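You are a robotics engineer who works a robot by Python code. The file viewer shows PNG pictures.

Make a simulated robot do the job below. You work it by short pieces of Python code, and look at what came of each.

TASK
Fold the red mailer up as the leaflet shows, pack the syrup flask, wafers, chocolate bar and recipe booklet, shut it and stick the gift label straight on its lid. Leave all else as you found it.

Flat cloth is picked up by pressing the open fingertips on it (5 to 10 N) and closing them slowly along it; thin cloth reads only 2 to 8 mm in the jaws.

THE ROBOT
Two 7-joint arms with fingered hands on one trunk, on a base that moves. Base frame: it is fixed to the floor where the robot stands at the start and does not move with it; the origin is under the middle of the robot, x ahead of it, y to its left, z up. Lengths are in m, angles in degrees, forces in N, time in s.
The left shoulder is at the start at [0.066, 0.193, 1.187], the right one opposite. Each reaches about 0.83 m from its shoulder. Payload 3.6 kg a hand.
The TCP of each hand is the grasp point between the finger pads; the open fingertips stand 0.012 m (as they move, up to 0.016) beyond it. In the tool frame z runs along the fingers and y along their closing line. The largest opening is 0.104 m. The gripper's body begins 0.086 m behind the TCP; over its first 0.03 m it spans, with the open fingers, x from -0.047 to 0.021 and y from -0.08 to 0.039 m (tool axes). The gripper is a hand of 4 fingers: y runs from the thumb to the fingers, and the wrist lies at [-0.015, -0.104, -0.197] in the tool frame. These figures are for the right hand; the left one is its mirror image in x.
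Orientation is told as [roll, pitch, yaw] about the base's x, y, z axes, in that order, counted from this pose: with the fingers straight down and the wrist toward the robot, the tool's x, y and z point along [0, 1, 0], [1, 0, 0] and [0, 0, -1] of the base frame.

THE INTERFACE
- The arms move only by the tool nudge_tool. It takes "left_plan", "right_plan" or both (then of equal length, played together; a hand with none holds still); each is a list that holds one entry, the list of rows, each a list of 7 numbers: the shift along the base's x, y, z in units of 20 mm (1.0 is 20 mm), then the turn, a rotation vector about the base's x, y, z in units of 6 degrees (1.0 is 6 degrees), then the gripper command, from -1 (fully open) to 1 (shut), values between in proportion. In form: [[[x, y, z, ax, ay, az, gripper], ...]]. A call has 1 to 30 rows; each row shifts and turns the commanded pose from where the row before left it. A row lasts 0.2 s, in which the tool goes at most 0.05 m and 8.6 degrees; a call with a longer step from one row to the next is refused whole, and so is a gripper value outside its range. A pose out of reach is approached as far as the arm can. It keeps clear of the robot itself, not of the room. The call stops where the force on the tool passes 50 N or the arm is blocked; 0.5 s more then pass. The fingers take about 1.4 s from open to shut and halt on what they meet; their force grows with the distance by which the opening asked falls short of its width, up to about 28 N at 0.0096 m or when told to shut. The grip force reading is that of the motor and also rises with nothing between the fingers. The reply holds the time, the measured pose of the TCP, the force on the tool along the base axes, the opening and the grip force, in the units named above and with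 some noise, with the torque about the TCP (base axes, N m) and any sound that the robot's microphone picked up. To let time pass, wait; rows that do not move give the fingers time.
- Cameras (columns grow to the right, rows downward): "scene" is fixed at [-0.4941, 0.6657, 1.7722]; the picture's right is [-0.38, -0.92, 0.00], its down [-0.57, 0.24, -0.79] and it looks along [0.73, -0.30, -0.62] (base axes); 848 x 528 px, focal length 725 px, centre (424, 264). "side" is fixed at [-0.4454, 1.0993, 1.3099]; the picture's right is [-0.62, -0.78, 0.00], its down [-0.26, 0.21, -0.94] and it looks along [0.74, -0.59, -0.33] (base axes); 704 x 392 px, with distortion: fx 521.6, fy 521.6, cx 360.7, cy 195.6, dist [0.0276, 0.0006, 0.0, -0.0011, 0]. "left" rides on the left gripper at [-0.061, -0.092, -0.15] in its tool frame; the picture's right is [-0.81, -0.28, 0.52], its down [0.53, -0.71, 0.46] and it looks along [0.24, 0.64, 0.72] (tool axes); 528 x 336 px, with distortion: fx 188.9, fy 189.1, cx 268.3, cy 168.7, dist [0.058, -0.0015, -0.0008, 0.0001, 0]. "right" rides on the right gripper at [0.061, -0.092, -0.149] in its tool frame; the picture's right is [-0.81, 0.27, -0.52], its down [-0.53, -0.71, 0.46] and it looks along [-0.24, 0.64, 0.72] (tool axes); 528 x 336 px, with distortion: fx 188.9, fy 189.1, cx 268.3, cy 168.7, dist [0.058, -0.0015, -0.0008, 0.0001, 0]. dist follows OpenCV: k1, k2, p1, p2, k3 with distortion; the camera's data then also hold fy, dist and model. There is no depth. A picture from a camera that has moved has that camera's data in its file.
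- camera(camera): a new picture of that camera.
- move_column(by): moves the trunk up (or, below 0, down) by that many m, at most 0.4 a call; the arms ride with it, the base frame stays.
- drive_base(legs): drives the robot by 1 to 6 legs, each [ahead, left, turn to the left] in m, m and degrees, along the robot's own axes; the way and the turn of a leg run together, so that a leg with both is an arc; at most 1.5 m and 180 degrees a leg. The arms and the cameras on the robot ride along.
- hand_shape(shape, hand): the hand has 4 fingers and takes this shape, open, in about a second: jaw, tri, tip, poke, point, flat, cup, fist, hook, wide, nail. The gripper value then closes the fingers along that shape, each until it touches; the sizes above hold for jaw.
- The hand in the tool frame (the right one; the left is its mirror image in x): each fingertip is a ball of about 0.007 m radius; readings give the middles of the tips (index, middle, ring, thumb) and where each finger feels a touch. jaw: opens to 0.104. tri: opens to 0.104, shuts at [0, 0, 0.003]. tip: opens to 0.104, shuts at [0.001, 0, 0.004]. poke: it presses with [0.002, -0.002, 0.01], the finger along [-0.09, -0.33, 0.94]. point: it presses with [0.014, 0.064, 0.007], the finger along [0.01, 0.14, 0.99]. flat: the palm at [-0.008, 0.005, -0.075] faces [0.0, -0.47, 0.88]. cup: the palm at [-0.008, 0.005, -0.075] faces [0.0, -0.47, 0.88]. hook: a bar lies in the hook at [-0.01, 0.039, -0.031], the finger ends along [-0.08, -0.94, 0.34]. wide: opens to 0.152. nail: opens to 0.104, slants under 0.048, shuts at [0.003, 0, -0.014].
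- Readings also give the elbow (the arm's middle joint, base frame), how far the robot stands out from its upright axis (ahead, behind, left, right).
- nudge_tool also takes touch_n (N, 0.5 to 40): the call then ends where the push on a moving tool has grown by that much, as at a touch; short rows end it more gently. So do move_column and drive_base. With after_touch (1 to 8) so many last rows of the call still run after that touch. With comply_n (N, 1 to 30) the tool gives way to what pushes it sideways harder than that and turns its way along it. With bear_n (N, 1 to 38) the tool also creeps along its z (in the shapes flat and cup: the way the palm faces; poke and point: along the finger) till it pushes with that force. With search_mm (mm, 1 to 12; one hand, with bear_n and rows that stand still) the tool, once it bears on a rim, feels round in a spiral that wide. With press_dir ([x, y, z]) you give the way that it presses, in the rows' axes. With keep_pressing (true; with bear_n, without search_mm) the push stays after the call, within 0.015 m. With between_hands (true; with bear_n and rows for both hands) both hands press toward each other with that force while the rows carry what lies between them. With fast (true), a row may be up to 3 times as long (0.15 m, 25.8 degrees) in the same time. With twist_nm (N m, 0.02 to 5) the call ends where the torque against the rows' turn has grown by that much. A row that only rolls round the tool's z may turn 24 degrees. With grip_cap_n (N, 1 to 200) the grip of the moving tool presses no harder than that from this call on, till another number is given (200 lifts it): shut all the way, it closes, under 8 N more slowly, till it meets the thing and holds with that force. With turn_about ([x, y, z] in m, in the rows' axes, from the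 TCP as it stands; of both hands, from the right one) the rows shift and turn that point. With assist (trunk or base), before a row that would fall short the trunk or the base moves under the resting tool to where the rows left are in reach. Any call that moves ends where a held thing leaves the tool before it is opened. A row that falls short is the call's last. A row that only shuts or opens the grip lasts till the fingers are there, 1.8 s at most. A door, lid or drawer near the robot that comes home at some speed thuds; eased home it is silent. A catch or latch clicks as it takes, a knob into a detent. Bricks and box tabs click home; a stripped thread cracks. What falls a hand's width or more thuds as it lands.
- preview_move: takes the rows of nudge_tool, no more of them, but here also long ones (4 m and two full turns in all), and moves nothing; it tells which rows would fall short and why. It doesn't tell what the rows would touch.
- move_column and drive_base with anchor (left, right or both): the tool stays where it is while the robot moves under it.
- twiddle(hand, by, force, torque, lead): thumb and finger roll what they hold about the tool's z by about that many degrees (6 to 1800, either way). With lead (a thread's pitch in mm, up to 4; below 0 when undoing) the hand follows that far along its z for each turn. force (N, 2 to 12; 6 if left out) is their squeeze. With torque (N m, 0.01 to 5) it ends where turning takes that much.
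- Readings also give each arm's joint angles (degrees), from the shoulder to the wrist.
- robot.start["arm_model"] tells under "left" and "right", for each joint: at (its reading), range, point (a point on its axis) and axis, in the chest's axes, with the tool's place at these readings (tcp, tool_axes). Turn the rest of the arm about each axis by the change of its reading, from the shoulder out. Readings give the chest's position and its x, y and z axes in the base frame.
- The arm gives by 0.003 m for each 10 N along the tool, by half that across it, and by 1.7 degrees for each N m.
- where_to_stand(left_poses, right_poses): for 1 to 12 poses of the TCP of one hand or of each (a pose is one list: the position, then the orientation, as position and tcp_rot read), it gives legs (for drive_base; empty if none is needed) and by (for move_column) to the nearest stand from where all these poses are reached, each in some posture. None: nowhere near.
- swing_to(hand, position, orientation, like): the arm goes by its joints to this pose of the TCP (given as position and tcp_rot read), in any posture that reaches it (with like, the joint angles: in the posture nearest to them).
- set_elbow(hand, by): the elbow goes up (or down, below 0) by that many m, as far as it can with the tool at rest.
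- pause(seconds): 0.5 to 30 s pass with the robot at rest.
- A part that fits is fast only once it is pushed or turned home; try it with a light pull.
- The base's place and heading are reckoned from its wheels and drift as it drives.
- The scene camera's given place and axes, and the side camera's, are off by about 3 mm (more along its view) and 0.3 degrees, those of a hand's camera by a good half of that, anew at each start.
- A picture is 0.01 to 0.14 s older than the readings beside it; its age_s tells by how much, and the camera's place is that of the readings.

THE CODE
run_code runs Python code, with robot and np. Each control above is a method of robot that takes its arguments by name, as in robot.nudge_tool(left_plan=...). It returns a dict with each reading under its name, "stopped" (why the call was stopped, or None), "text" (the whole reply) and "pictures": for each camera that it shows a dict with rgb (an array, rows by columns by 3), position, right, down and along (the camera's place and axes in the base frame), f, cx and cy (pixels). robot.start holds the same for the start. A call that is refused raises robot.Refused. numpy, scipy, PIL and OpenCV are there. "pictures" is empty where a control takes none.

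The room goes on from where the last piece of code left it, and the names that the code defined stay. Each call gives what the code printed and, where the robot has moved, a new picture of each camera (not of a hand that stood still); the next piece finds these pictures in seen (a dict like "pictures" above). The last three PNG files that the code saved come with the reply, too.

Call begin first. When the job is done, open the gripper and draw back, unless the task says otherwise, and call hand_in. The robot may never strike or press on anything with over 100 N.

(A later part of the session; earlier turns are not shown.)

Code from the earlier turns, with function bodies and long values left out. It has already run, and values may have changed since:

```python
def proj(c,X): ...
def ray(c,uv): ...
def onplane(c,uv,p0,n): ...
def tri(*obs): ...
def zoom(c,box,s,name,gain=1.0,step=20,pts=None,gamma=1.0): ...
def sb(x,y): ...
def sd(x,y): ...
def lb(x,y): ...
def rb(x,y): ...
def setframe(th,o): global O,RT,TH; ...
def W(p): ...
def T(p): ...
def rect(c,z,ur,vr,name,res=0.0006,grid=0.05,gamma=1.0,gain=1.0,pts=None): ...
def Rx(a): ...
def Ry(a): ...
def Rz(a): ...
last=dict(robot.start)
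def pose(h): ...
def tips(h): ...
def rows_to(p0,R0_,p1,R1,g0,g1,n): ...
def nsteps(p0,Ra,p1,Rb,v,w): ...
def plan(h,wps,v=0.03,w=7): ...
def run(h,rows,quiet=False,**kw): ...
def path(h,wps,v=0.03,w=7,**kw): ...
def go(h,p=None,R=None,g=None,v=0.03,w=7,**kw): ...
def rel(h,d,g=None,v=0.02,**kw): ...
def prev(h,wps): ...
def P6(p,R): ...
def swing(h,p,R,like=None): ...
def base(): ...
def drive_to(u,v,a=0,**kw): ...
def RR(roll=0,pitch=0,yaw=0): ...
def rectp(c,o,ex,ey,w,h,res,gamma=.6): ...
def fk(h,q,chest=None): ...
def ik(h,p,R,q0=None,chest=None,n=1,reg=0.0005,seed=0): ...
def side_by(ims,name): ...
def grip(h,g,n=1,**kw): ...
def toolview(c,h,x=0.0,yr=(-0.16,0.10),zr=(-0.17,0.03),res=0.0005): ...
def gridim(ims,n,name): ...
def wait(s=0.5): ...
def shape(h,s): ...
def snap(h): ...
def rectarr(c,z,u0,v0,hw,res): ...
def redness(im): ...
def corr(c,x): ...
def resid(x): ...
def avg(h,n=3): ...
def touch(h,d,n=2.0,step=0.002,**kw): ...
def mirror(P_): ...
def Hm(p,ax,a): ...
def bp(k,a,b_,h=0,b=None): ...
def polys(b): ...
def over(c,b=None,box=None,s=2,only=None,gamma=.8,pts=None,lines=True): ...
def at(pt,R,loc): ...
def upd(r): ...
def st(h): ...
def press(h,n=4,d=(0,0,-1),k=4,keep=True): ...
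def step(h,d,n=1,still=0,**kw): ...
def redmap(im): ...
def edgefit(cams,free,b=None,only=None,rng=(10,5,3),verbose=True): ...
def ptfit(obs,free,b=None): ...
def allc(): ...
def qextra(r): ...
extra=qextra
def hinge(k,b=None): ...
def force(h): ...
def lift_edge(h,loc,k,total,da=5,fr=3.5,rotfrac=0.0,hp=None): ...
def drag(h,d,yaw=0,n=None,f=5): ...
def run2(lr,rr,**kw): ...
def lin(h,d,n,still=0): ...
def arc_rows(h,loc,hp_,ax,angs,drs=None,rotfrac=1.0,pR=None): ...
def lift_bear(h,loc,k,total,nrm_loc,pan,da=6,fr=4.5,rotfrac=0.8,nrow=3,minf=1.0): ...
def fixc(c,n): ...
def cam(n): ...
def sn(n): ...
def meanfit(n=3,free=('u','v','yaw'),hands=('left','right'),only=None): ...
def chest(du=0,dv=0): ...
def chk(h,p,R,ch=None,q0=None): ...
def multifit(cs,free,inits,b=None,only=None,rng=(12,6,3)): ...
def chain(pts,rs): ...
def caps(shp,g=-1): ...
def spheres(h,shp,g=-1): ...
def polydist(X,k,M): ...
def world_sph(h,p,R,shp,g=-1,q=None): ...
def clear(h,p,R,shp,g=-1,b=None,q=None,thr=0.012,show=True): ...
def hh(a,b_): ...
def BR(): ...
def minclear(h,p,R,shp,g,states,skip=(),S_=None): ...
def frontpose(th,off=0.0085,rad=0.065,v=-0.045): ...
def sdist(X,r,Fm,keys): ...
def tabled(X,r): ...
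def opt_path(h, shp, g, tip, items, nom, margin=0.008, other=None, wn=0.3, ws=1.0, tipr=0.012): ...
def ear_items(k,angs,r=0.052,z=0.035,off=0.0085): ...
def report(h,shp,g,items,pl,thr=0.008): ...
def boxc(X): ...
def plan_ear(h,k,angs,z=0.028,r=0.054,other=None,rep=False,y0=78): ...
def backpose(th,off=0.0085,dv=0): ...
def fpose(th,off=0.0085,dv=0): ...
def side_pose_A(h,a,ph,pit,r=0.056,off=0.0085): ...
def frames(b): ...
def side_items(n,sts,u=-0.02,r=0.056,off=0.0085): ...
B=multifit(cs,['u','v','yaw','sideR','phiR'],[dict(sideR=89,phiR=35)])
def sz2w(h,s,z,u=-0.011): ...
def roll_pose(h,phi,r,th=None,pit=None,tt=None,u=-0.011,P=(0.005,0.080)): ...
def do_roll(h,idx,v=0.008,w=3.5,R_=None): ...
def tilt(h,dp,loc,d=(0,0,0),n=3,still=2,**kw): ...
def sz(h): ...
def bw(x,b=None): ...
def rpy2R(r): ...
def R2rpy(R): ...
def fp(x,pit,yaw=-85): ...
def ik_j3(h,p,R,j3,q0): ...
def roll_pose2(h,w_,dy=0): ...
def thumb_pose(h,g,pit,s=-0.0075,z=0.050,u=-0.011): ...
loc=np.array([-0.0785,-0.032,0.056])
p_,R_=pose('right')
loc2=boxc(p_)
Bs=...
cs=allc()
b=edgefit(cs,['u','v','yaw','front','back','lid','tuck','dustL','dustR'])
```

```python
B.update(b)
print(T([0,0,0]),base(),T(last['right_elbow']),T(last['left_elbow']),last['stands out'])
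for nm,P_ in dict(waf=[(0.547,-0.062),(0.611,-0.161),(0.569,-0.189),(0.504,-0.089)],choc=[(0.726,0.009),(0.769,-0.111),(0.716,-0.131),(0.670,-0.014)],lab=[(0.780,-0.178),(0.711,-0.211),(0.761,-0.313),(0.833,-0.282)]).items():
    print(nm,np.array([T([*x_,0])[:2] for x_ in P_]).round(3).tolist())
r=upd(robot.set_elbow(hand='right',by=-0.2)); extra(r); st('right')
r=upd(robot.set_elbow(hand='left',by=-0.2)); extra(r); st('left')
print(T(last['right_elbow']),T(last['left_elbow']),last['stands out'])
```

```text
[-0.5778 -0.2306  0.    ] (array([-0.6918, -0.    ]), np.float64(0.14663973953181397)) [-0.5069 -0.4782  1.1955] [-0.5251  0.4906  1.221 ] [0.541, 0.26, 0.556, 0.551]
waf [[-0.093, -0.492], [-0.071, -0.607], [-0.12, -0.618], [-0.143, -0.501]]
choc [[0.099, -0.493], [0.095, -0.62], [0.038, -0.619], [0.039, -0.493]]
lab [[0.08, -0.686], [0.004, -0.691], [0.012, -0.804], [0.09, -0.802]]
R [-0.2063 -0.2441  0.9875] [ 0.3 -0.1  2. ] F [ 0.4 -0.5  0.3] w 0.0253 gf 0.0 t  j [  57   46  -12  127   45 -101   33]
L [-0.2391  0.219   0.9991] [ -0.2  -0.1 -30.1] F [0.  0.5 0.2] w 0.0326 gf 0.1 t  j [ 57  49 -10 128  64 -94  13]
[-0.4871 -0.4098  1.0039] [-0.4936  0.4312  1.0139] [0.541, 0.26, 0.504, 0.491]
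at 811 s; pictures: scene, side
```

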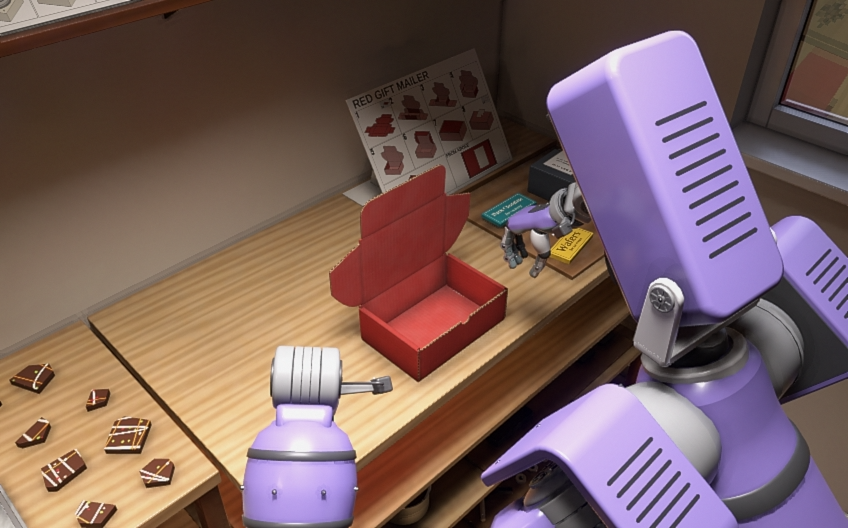

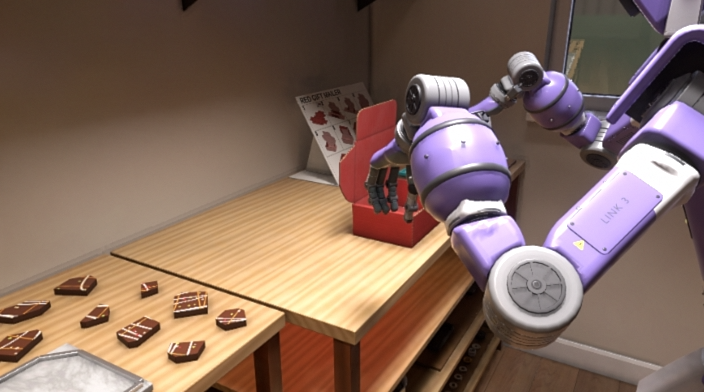

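```python
drive_to(-0.63,-0.30,0); st('left'); st('right')
cs=allc()
side_by([over(cs[0],s=1.7),over(cs[1],s=1.7)],'b.png')
```

```text
(array([-0.6274, -0.299 ]), np.float64(0.2466397395318154))
L [-0.178  -0.0809  0.9993] [ -0.   -0.1 -30.3] F [-0.2  0.8  0.1] w 0.0326 gf 0.1 t  j [ 57  49 -10 128  64 -94  13]
R [-0.147  -0.5441  0.9877] [ 0.1 -0.1  2.1] F [-0.7 -0.5 -0.8] w 0.0253 gf 0.0 t  j [  57   46  -12  127   44 -101   33]
at 814 s; pictures: scene, right, left, side, b.png
```

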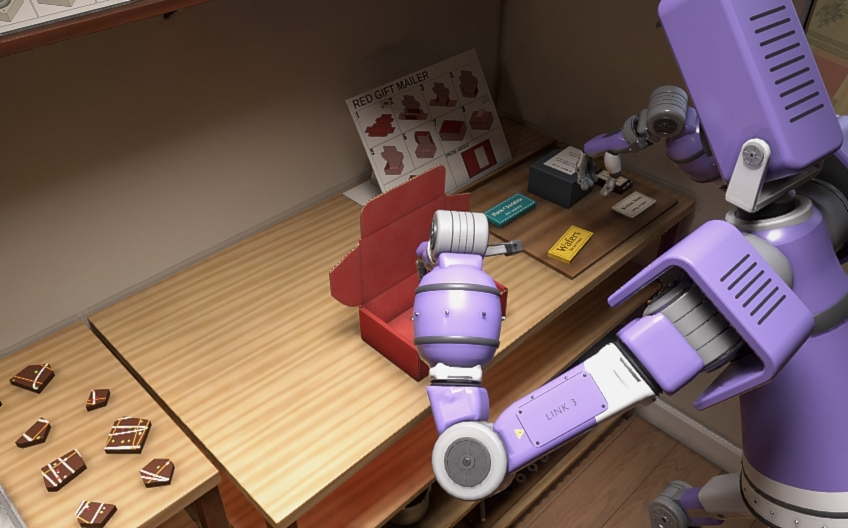

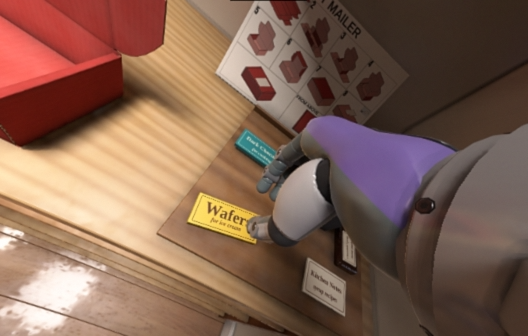

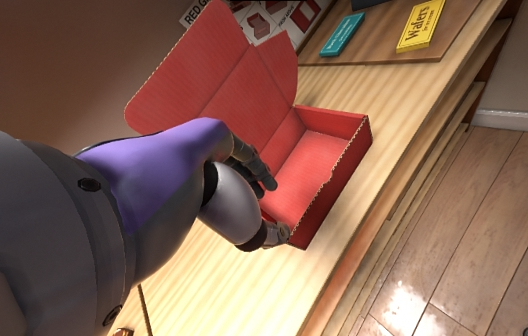

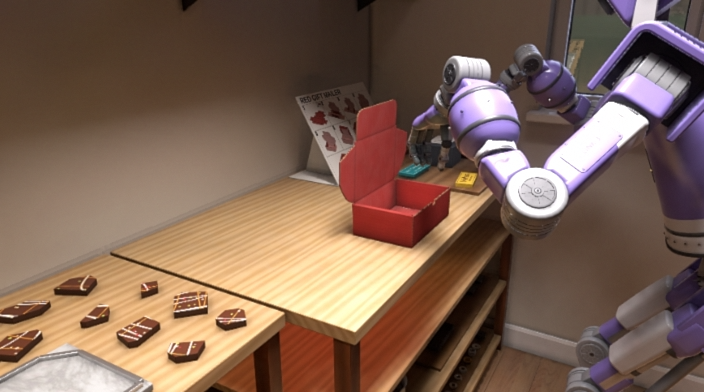

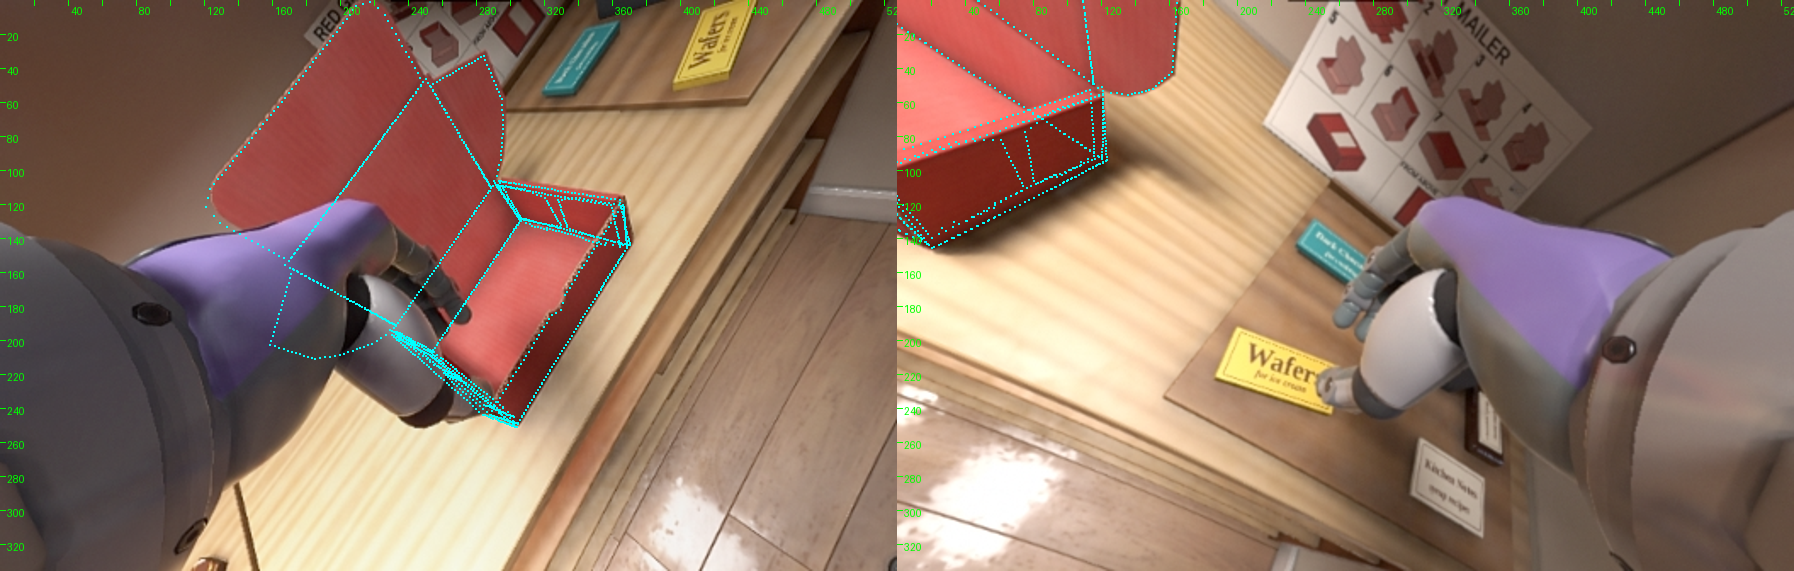

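```python
views=[cs[1]]; cS=cs[2]; cD=cs[3]; cL=cs[0]
for p_,R_ in [([-0.06,-0.70,1.0],RR(0,-30,-25)),([0.02,-0.78,1.0],RR(0,-35,-25))]:
    q=chk('right',p_,R_)
print(robot.preview_move(right_plan=[plan('right',[([-0.06,-0.70,1.0],RR(0,-30,-25)),([0.02,-0.78,1.0],RR(0,-35,-25))],0.1,20)])['text'])
go('right',[-0.06,-0.70,1.0],RR(0,-30,-25),v=0.02,w=5); print(T(last['right_elbow'])); wait(0.5)
views.append(cam('right')); c2=cam('scene')
side_by([over(views[-1],s=2.2,lines=False,gamma=.7),over(c2,box=(470,120,700,290),s=3,lines=False,gamma=.7)],'a.png')
```

```text
right [-0.06 -0.7   1.  ] [ -0. -30. -25.] err 0.000 [ 44.  60. -12. 118.  12. -69.  58.] marg 26 elb [-0.49 -0.76  1.04]
right [ 0.02 -0.78  1.  ] [  0. -35. -25.] err 0.000 [ 57.  56. -18.  91.  12. -49.  49.] marg 52 elb [-0.45 -0.74  1.04]
every row is in reach
right fingertips at the last pose, as now bent (base frame): [[0.779, -0.283, 1.008], [0.778, -0.3, 1.008], [0.775, -0.316, 1.011], [0.744, -0.287, 0.985]]
R [-0.0601 -0.7032  1.0012] [  0.2 -30.  -25.3] F [-0.1  0.5  0.3] w 0.0253 gf 0.2 t  j [ 42  46   0 117   9 -72  42]
[-0.4817 -0.716   0.9791]
at 817 s; pictures: scene, right, side, a.png
```

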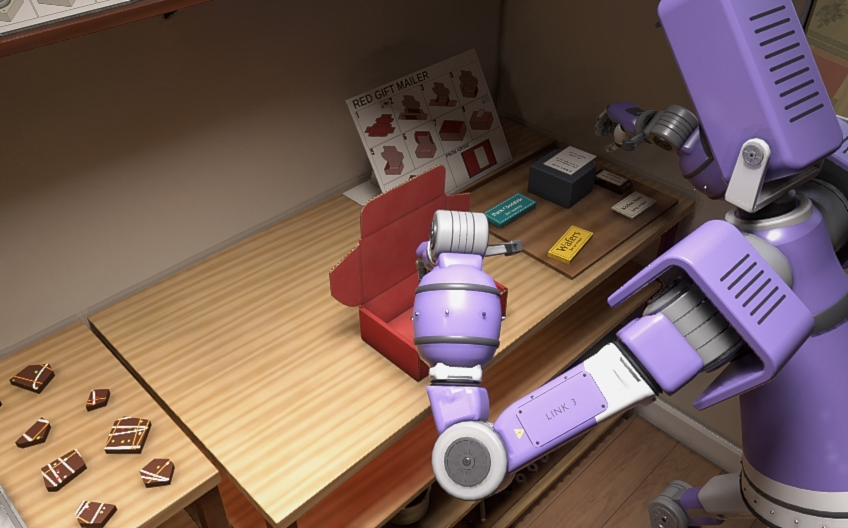

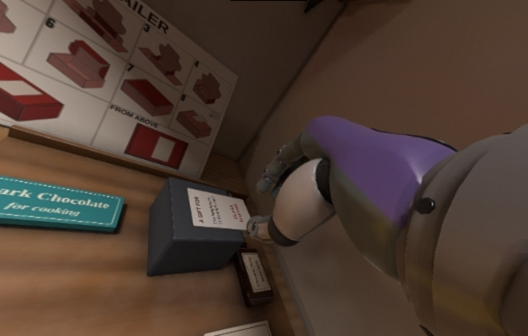

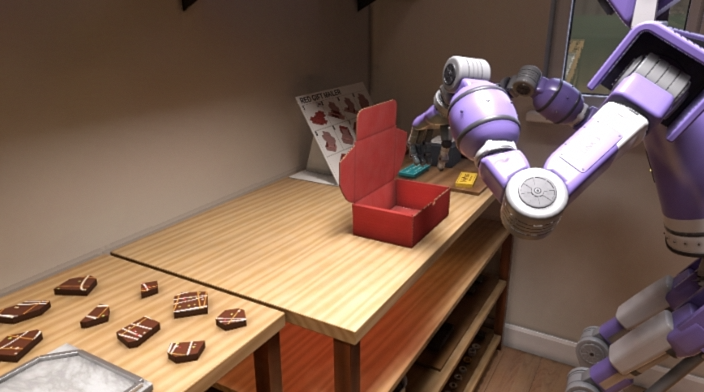

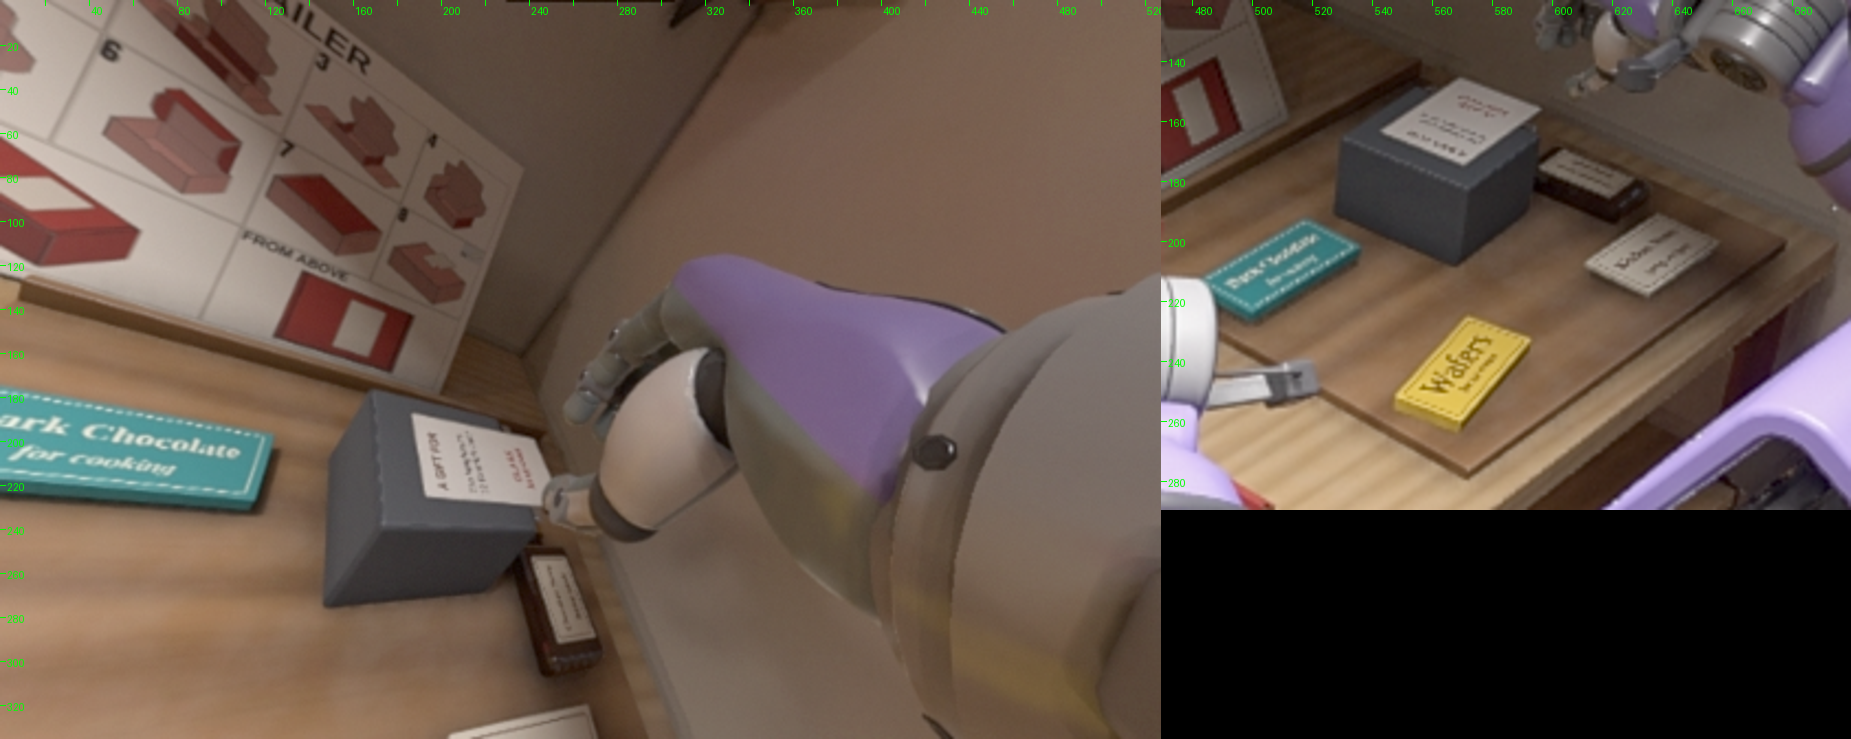

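```python
go('right',[0.0,-0.82,0.985],RR(0,-22,-25),v=0.02,w=5); print(T(last['right_elbow'])); wait(0.5)
views.append(cam('right'))
over(views[-1],s=2.6,lines=False,gamma=.7).save('a.png')
side_by([over(views[0],box=(170,110,400,336),s=4,lines=False,gamma=.7),over(views[1],box=(130,150,320,336),s=4.8,lines=False,gamma=.6)],'b.png')
```

```text
R [-0.     -0.8182  0.984 ] [  0.1 -22.1 -24.9] F [-1.   0.7  0.6] w 0.0253 gf 0.0 t  j [ 59  50  -4  83  27 -59  24]
[-0.4318 -0.7269  1.0296]
at 819 s; pictures: scene, right, side, a.png, b.png
```

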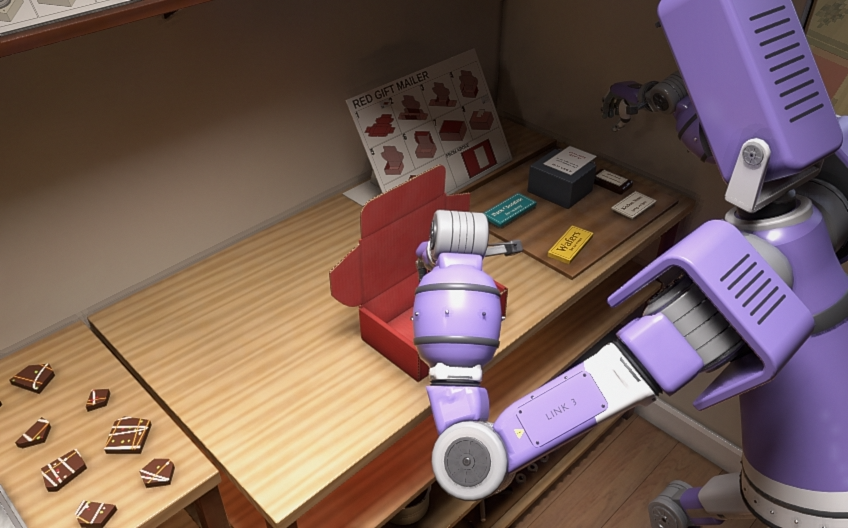

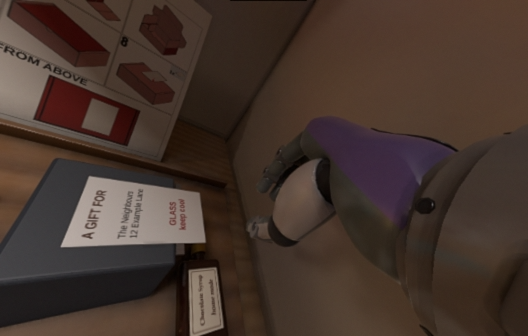

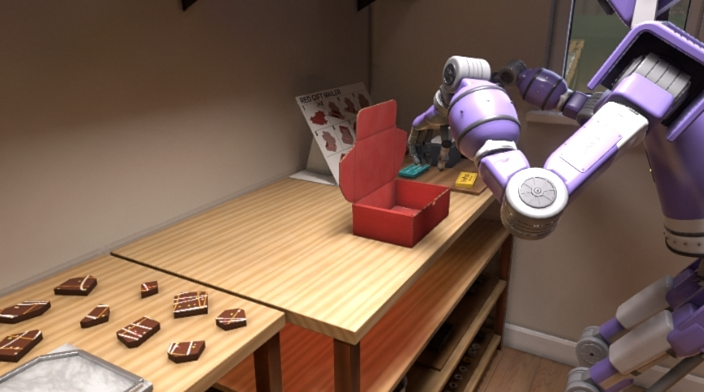

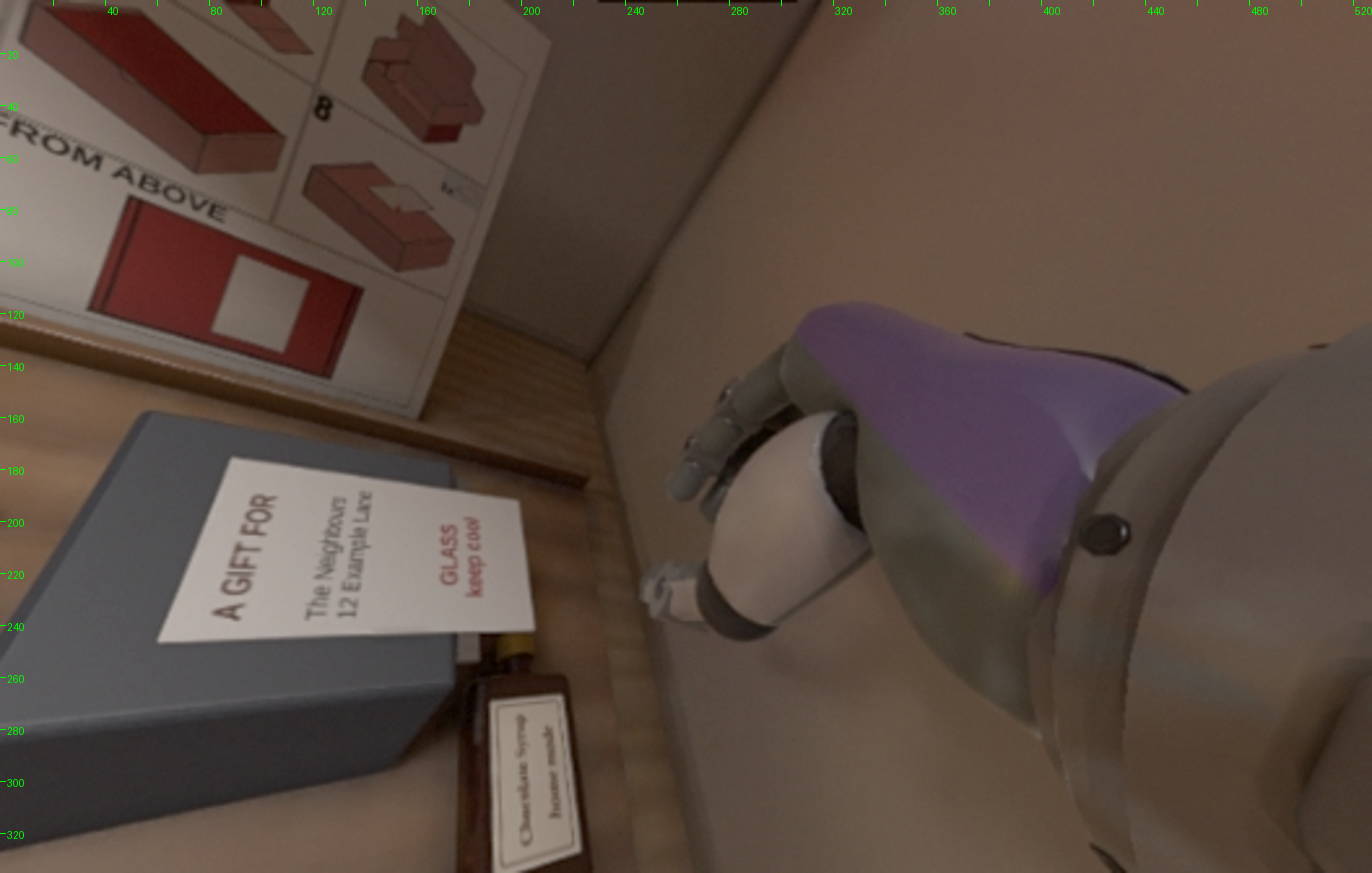

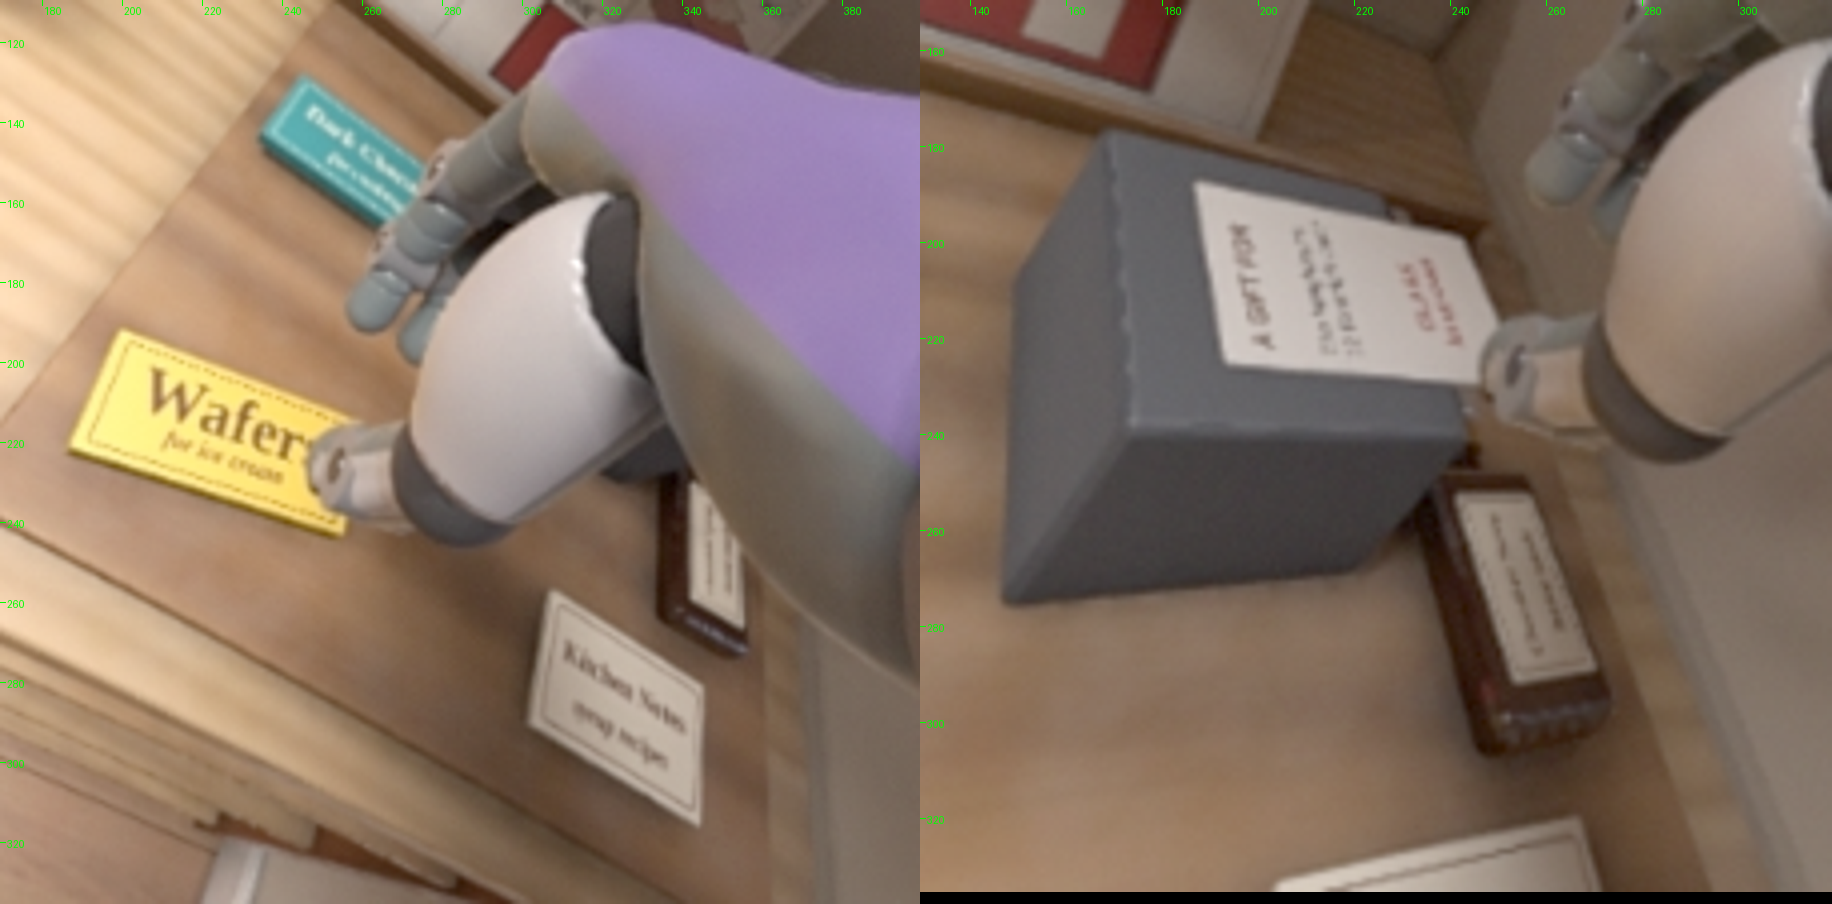

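```python
def t3(*obs_):
    o=tri(*obs_) if False else None
    A=np.zeros((3,3)); bb=np.zeros(3)
    for c,px in obs_:
        p,v=ray(c,px); v=v/np.linalg.norm(v); M=np.eye(3)-np.outer(v,v); A+=M; bb+=M@p
    X=np.linalg.solve(A,bb); e=[np.linalg.norm(proj(c,X[None])[0]-px).round(1) for c,px in obs_]; return T(X),e
V0,V1,V2=views
for nm,o_ in dict(fl_a=[(V0,(342,229.75)),(V1,(241,252)),(V2,(188,268.7))],fl_b=[(V1,(256,252)),(V2,(216,266.4))],fl_c=[(V0,(355.5,266.25)),(V1,(270.3,289.3)),(V2,(223,326.8))],fl_d=[(V0,(341.75,258.5)),(V1,(253.25,291.8))],
   lab_a=[(V1,(186.6,187.4)),(V2,(88.3,175.3))],lab_b=[(V1,(193.25,225.1)),(V2,(59.9,246.4))],lab_d=[(V1,(243,198.9)),(V2,(198.7,191.8))],blk_a=[(V1,(168.5,176.6)),(V2,(55.7,157.6))],blk_c=[(V1,(242.4,239.1)),(V2,(174.9,262.2))],book=[(V0,(345.5,281)),(V1,(267,319.9))]).items(): print(nm,*t3(*o_))
go('right',[-0.05,-0.835,0.97],RR(0,-3,-35),v=0.02,w=5); print(T(last['right_elbow'])); wait(0.5)
views.append(cam('right'))
over(views[-1],s=2.6,lines=False,gamma=.6).save('a.png')
```

```text
fl_a [ 0.0089 -0.8072  0.8343] [np.float64(0.5), np.float64(0.2), np.float64(0.8)]
fl_b [ 0.0125 -0.8462  0.8322] [np.float64(0.1), np.float64(0.2)]
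fl_c [-0.0558 -0.8481  0.8348] [np.float64(0.5), np.float64(0.9), np.float64(1.0)]
fl_d [-0.0584 -0.809   0.8354] [np.float64(0.1), np.float64(0.2)]
lab_a [ 0.082  -0.6855  0.8889] [np.float64(0.3), np.float64(0.5)]
lab_b [ 0.0063 -0.691   0.8888] [np.float64(0.4), np.float64(0.8)]
lab_d [ 0.0849 -0.7961  0.8936] [np.float64(0.4), np.float64(0.5)]
blk_a [ 0.0993 -0.6585  0.8872] [np.float64(0.1), np.float64(0.1)]
blk_c [-0.0047 -0.7737  0.883 ] [np.float64(0.5), np.float64(0.7)]
book [-0.096  -0.8208  0.835 ] [np.float64(0.2), np.float64(0.2)]
R [-0.0503 -0.8347  0.9694] [  0.1  -3.  -35.2] F [-1.  -0.3 -0.1] w 0.0253 gf 0.0 t  j [ 67  52  -7  77  31 -81  26]
[-0.4146 -0.7325  1.0499]
at 821 s; pictures: scene, right, side, a.png
```

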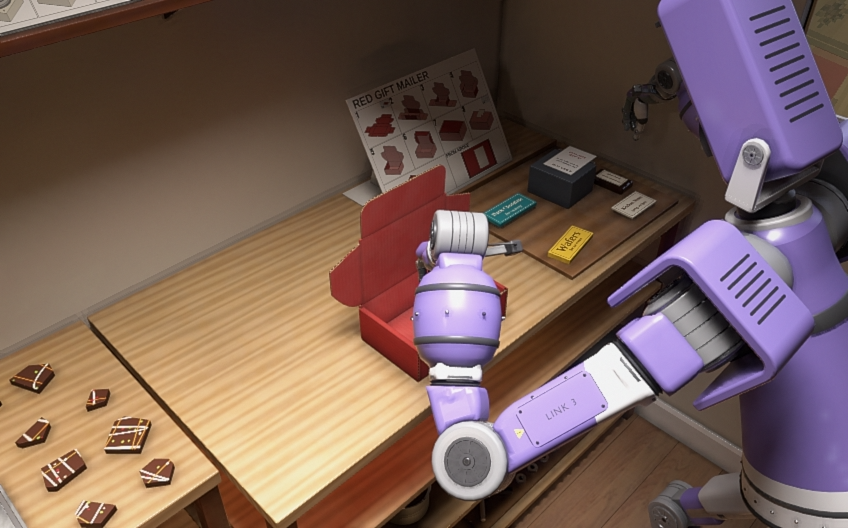

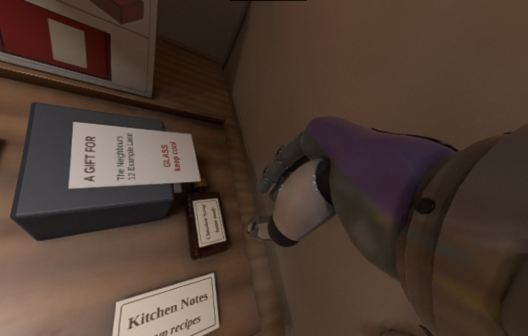

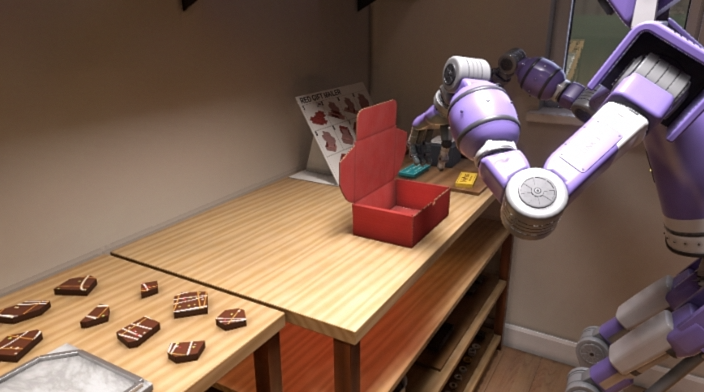

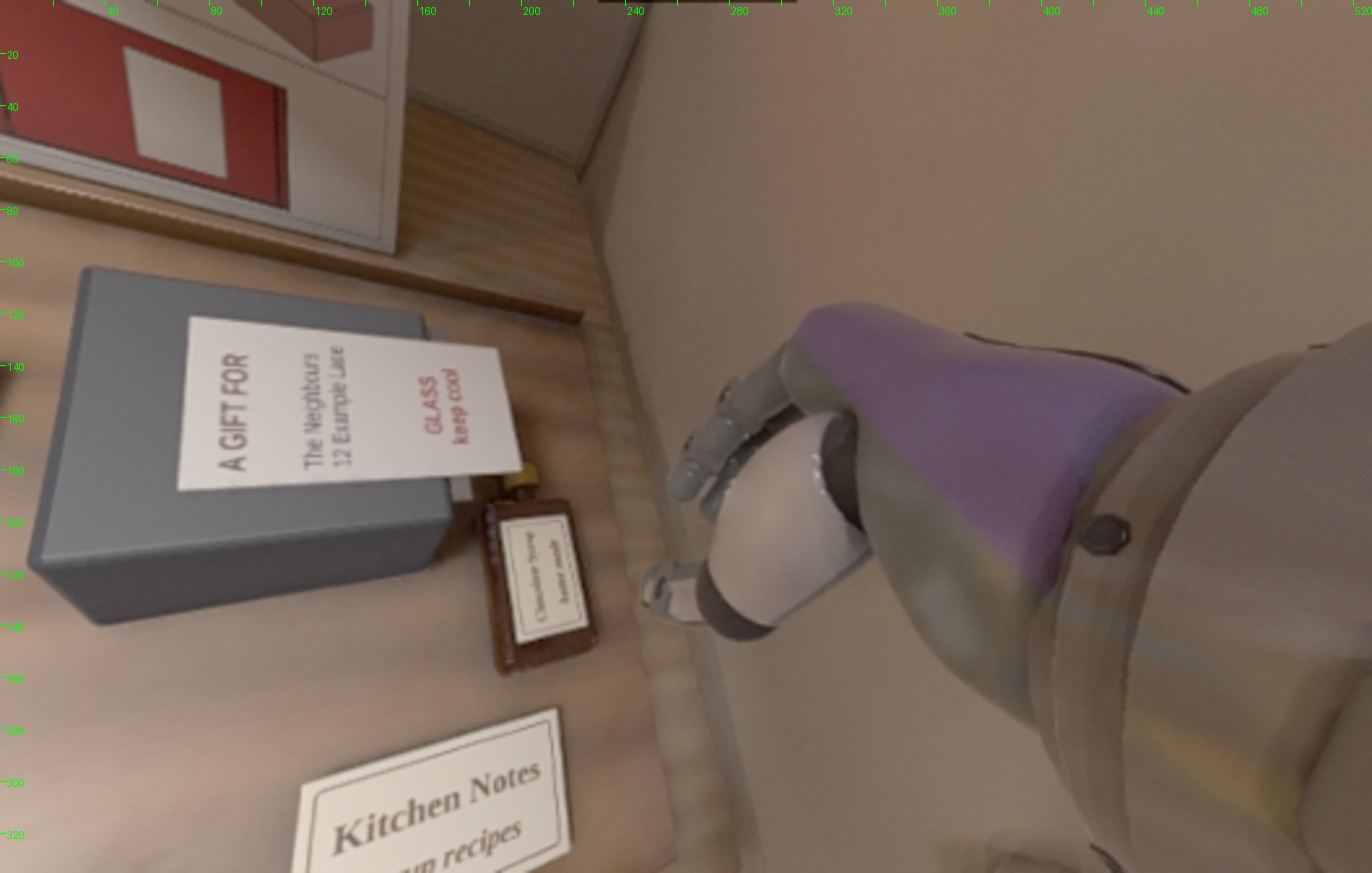

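```python
V3=views[3]
for nm,o_ in dict(bk1=[(V0,(345.5,281)),(V1,(267,319.9)),(V3,(214.1,271.4))],bk2=[(V0,(307.25,256.75)),(V3,(115.3,301.4))],bk3=[(V0,(344.5,315.75)),(V3,(219.1,326))],
  fl_a=[(V0,(342,229.75)),(V1,(241,252)),(V2,(188,268.7)),(V3,(191.8,199.5))],fl_c=[(V0,(355.5,266.25)),(V1,(270.3,289.3)),(V2,(223,326.8)),(V3,(225.7,240.3))],fl_d=[(V0,(341.75,258.5)),(V1,(253.25,291.8)),(V3,(198.3,246.8))],
  tray=[(V2,(224.9,185.7)),(V3,(223.7,121.8))],wall=[(V2,(226.4,140.3)),(V3,(222.6,68))],blkbot=[(V1,(147,275.1)),(V3,(38.5,239.5))],
  lab_a=[(V1,(186.6,187.4)),(V2,(88.3,175.3)),(V3,(72.6,121))],lab_b=[(V1,(193.25,225.1)),(V2,(59.9,246.4)),(V3,(68,188.3))],lab_c=[(V2,(205.3,241.8)),(V3,(200.3,180.6))],lab_d=[(V1,(243,198.9)),(V2,(198.7,191.8)),(V3,(191,133.3))]).items(): print(nm,*t3(*o_))
a_=rect(V3,0.833,(-0.20,0.13),(-0.99,-0.64),None,res=0.0005,gamma=.6); b_=rect(V0,0.828,(-0.22,0.13),(-0.92,-0.42),None,res=0.0005,gamma=.8)
side_by([a_,b_],'a.png')
side_by([over(c2,box=(540,140,670,230),s=7,lines=False,gamma=.6),over(cam('side'),box=(400,130,520,200),s=7,lines=False,gamma=.6)],'b.png')
```

```text
bk1 [-0.092  -0.8301  0.8257] [np.float64(0.4), np.float64(0.9), np.float64(0.6)]
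bk2 [-0.0908 -0.7291  0.8252] [np.float64(0.2), np.float64(0.4)]
bk3 [-0.1493 -0.8286  0.8266] [np.float64(0.3), np.float64(0.3)]
fl_a [ 0.0095 -0.8073  0.834 ] [np.float64(0.7), np.float64(0.2), np.float64(0.6), np.float64(0.7)]
fl_c [-0.0558 -0.8485  0.8345] [np.float64(0.5), np.float64(0.8), np.float64(1.1), np.float64(0.4)]
fl_d [-0.0577 -0.81    0.8343] [np.float64(0.0), np.float64(0.3), np.float64(0.3)]
tray [ 0.2155 -0.9059  0.8   ] [np.float64(0.1), np.float64(0.1)]
wall [ 0.3846 -0.9225  0.8258] [np.float64(0.6), np.float64(0.8)]
blkbot [-0.0147 -0.6664  0.8145] [np.float64(0.2), np.float64(0.3)]
lab_a [ 0.0828 -0.6857  0.8884] [np.float64(0.4), np.float64(0.6), np.float64(0.4)]
lab_b [ 0.0065 -0.691   0.8888] [np.float64(0.6), np.float64(0.6), np.float64(0.4)]
lab_c [ 0.0158 -0.8051  0.8865] [np.float64(0.0), np.float64(0.0)]
lab_d [ 0.0883 -0.7984  0.8911] [np.float64(0.4), np.float64(0.9), np.float64(0.6)]
at 821 s; pictures: a.png, b.png
```

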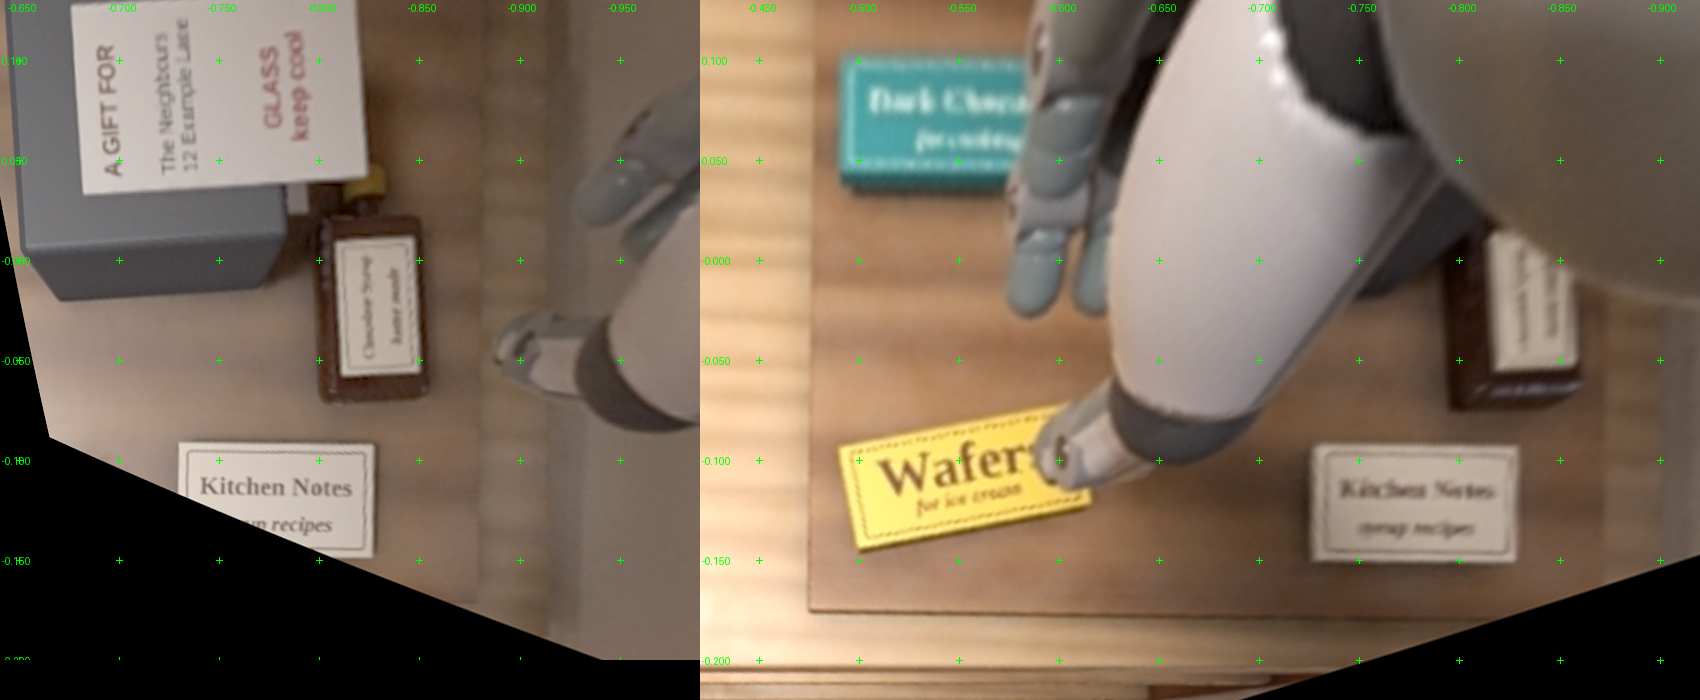

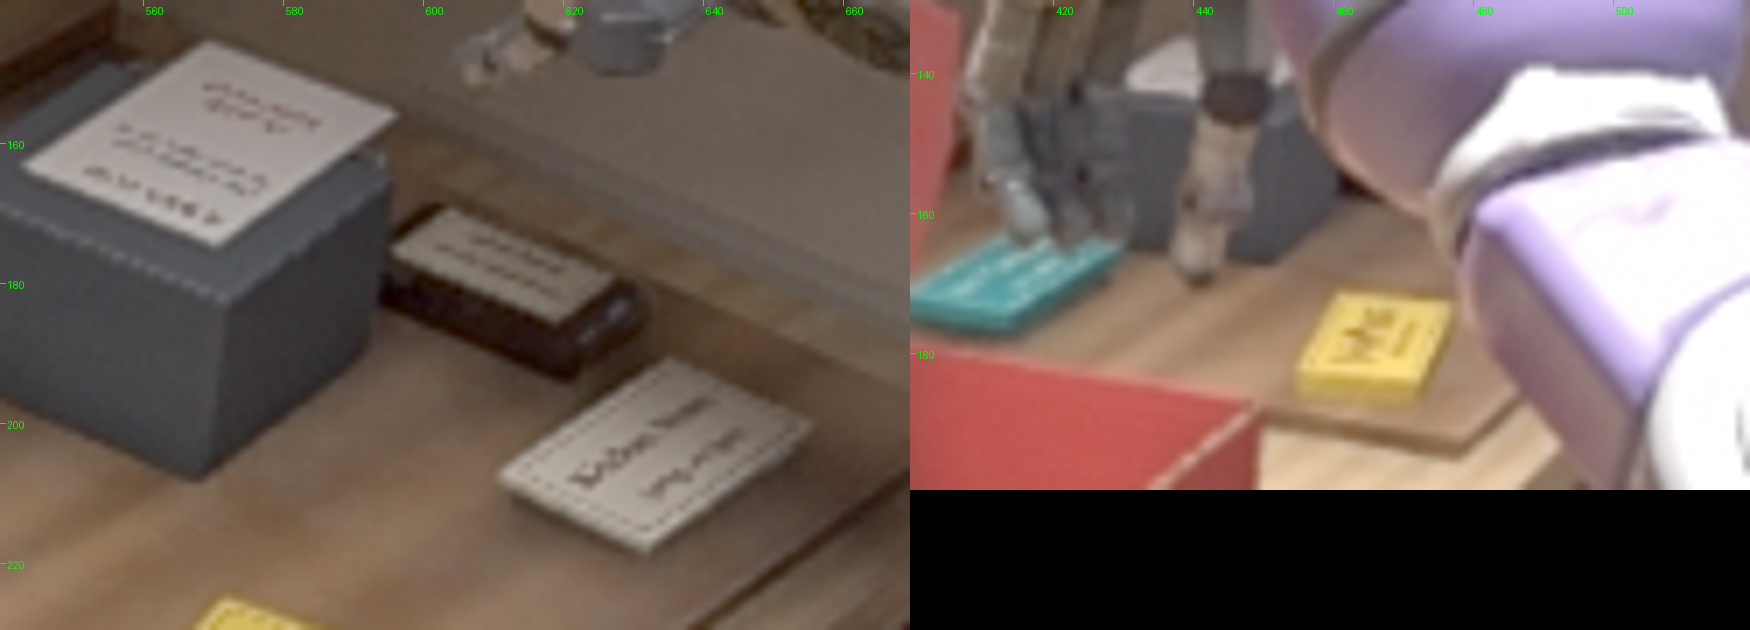

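```python
def chest_at(u,v,a,dz=0):
    b0,h0=base(); cp,cR=chest(); Rr=Rz(a-h0); return np.array([u,v,0])+Rr@(cp-np.array([*b0,0]))+[0,0,dz],Rr@cR
def best(h,p,R,ch=None,n=10):
    o=ik(h,np.array(p,float),R,chest=ch,n=n); o=[x_ for x_ in o if x_[0]<0.02]; o.sort(key=lambda t:-t[2]); seen_=[]
    for e,q,m,el in o:
        if all(np.abs(q-s_).max()>40 for s_ in seen_): seen_.append(q); print('    ',h[0],q.round(0),'marg %d'%m,'elb',el.round(2))
    if not o: print('     none')
pf=[-0.032,-0.827,0.822]
for stand in [(-0.63,-0.30,0),(-0.55,-0.35,0),(-0.55,-0.35,-25),(-0.52,-0.38,-45)]:
    print(stand); ch=chest_at(*stand); best('right',pf,RR(0,0,-90),ch); best('left',pf,RR(0,0,-90),ch)
print('box')
for stand in [(-0.55,-0.35,0),(-0.55,-0.16,0),(-0.55,0.0,-25)]:
    print(stand); ch=chest_at(*stand); best('right',bw([0,0.045,0.012]),RR(0,0,-90),ch); best('right',bw([0,-0.045,0.012]),RR(0,0,90),ch); best('left',bw([0,0.045,0.012]),RR(0,0,-90),ch)
```

```text
(-0.63, -0.3, 0)
     r [ 86.  33. -37.  33.  11. -80.  84.] marg 31 elb [-0.32 -0.65  1.06]
     r [ 100.   39.  -92.   33. -126.   72.  -84.] marg 31 elb [-0.32 -0.66  1.11]
     r [ 87.  13.  44.  33. -64. -69.  63.] marg 31 elb [-0.29 -0.58  1.05]
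     r [  86.   14.   36.   33.  124.   72. -116.] marg 31 elb [-0.3  -0.58  1.05]
     none
(-0.55, -0.35, 0)
     r [ 104.   58. -101.   78. -127.   83.  -60.] marg 31 elb [-0.3  -0.79  1.13]
     r [ 65.   1.  35.  78. -50. -86.  49.] marg 24 elb [-0.28 -0.56  0.95]
     r [  61.    7.   26.   78.  139.   91. -125.] marg 23 elb [-0.29 -0.59  0.94]
     r [ 70.  53. -47.  78.  28. -97. 104.] marg 17 elb [-0.33 -0.77  1.05]
     r [-51. 132.  35.  78.  73. -66. 129.] marg 14 elb [-0.27 -0.76  1.2 ]
     r [ 99. -16.  94.  78. -96. -46.  36.] marg 7 elb [-0.19 -0.48  1.09]
     none
(-0.55, -0.35, -25)
     r [ 107.   14. -107.   45. -121.   77.  -73.] marg 37 elb [-0.32 -0.72  1.12]
     r [ 93.  14. -71.  45.  28. -87.  97.] marg 28 elb [-0.33 -0.71  1.07]
     r [  79.  -10.    8.   45.  133.   81. -113.] marg 12 elb [-0.31 -0.61  1.01]
     none
(-0.52, -0.38, -45)
     r [ 100.  -20.  -96.   16. -133.   72.  -87.] marg 3 elb [-0.32 -0.66  1.1 ]
     r [ 99. -20. -88.  16.  39. -73.  92.] marg 3 elb [-0.32 -0.66  1.1 ]
     l [ 92.  16. -71.  53.  73. -48. -14.] marg 38 elb [-0.09 -0.45  1.06]
     l [  85.   12.  -54.   53. -120.   55.  162.] marg 10 elb [-0.11 -0.45  1.03]
     l [ 111.   15. -115.   53.  -68.   29.  165.] marg 7 elb [-0.08 -0.47  1.14]
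box
(-0.55, -0.35, 0)
     none
     r [ 87.   8. -76.  73.  78. -57. -34.] marg 30 elb [-0.21 -0.55  1.03]
     r [ 89.   8. -80.  73. -99.  55. 147.] marg 25 elb [-0.21 -0.56  1.04]
     l [ 87.  57. -78.  85. -68.  62. 104.] marg 53 elb [-0.31  0.09  1.09]
     l [ 65.  49. -41.  84.  93. -78. -72.] marg 36 elb [-0.33  0.07  1.02]
     l [  55.   37.  -18.   85. -102.   93.  107.] marg 21 elb [-0.34  0.03  0.97]
     l [-52. 133.  37.  85. -20.  41.  77.] marg 13 elb [-0.26  0.06  1.2 ]
     l [ 123.  -13.  133.   85.  -88.  -84. -161.] marg 10 elb [-0.18 -0.2   1.19]
(-0.55, -0.16, 0)
     r [ 108.  -12. -114.   60.  -97.  102.  -16.] marg 10 elb [-0.19 -0.26  1.12]
     r [ 105.  -11. -109.   60.   78. -105.  163.] marg 8 elb [-0.19 -0.26  1.11]
     r [ 76.  34. -61.  90.  84. -67. -49.] marg 48 elb [-0.27 -0.5   1.01]
     r [ 73.  33. -56.  90. -99.  70. 131.] marg 41 elb [-0.28 -0.5   1.  ]
     r [ 113.   35. -116.   90.  -59.   35.  123.] marg 31 elb [-0.22 -0.51  1.15]
     l [ 80.  35. -67.  90.  86. -62. -47.] marg 52 elb [-0.26  0.19  1.03]
     l [ 74.  32. -58.  90. -99.  69. 132.] marg 39 elb [-0.27  0.18  1.  ]
     l [ 111.   34. -114.   90.  -62.   35.  126.] marg 33 elb [-0.22  0.19  1.14]
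(-0.55, 0.0, -25)
     r [ 101.  -15. -104.   61.   59. -105.  144.] marg 7 elb [-0.27 -0.22  1.09]
     r [ 106.  -17. -112.   61. -111.  100.  -34.] marg 6 elb [-0.27 -0.21  1.11]
     r [ 97.  15. -86.  57. -68.  70.  97.] marg 38 elb [-0.33 -0.37  1.08]
     r [ 91.  14. -73.  57. 100. -76. -81.] marg 36 elb [-0.34 -0.36  1.05]
     l [ 65.  41. -51. 102.  68. -61. -23.] marg 42 elb [-0.18  0.25  1.  ]
     l [  55.   33.  -35.  102. -119.   73.  152.] marg 20 elb [-0.21  0.23  0.95]
     l [-57. 140.  49. 102.  96. -16. -12.] marg 7 elb [-0.1   0.21  1.19]
     l [ 130.   34. -144.  102.  -61.    6.  152.] marg 3 elb [-0.1   0.18  1.22]
at 821 s; pictures: none, as the robot has not moved
```

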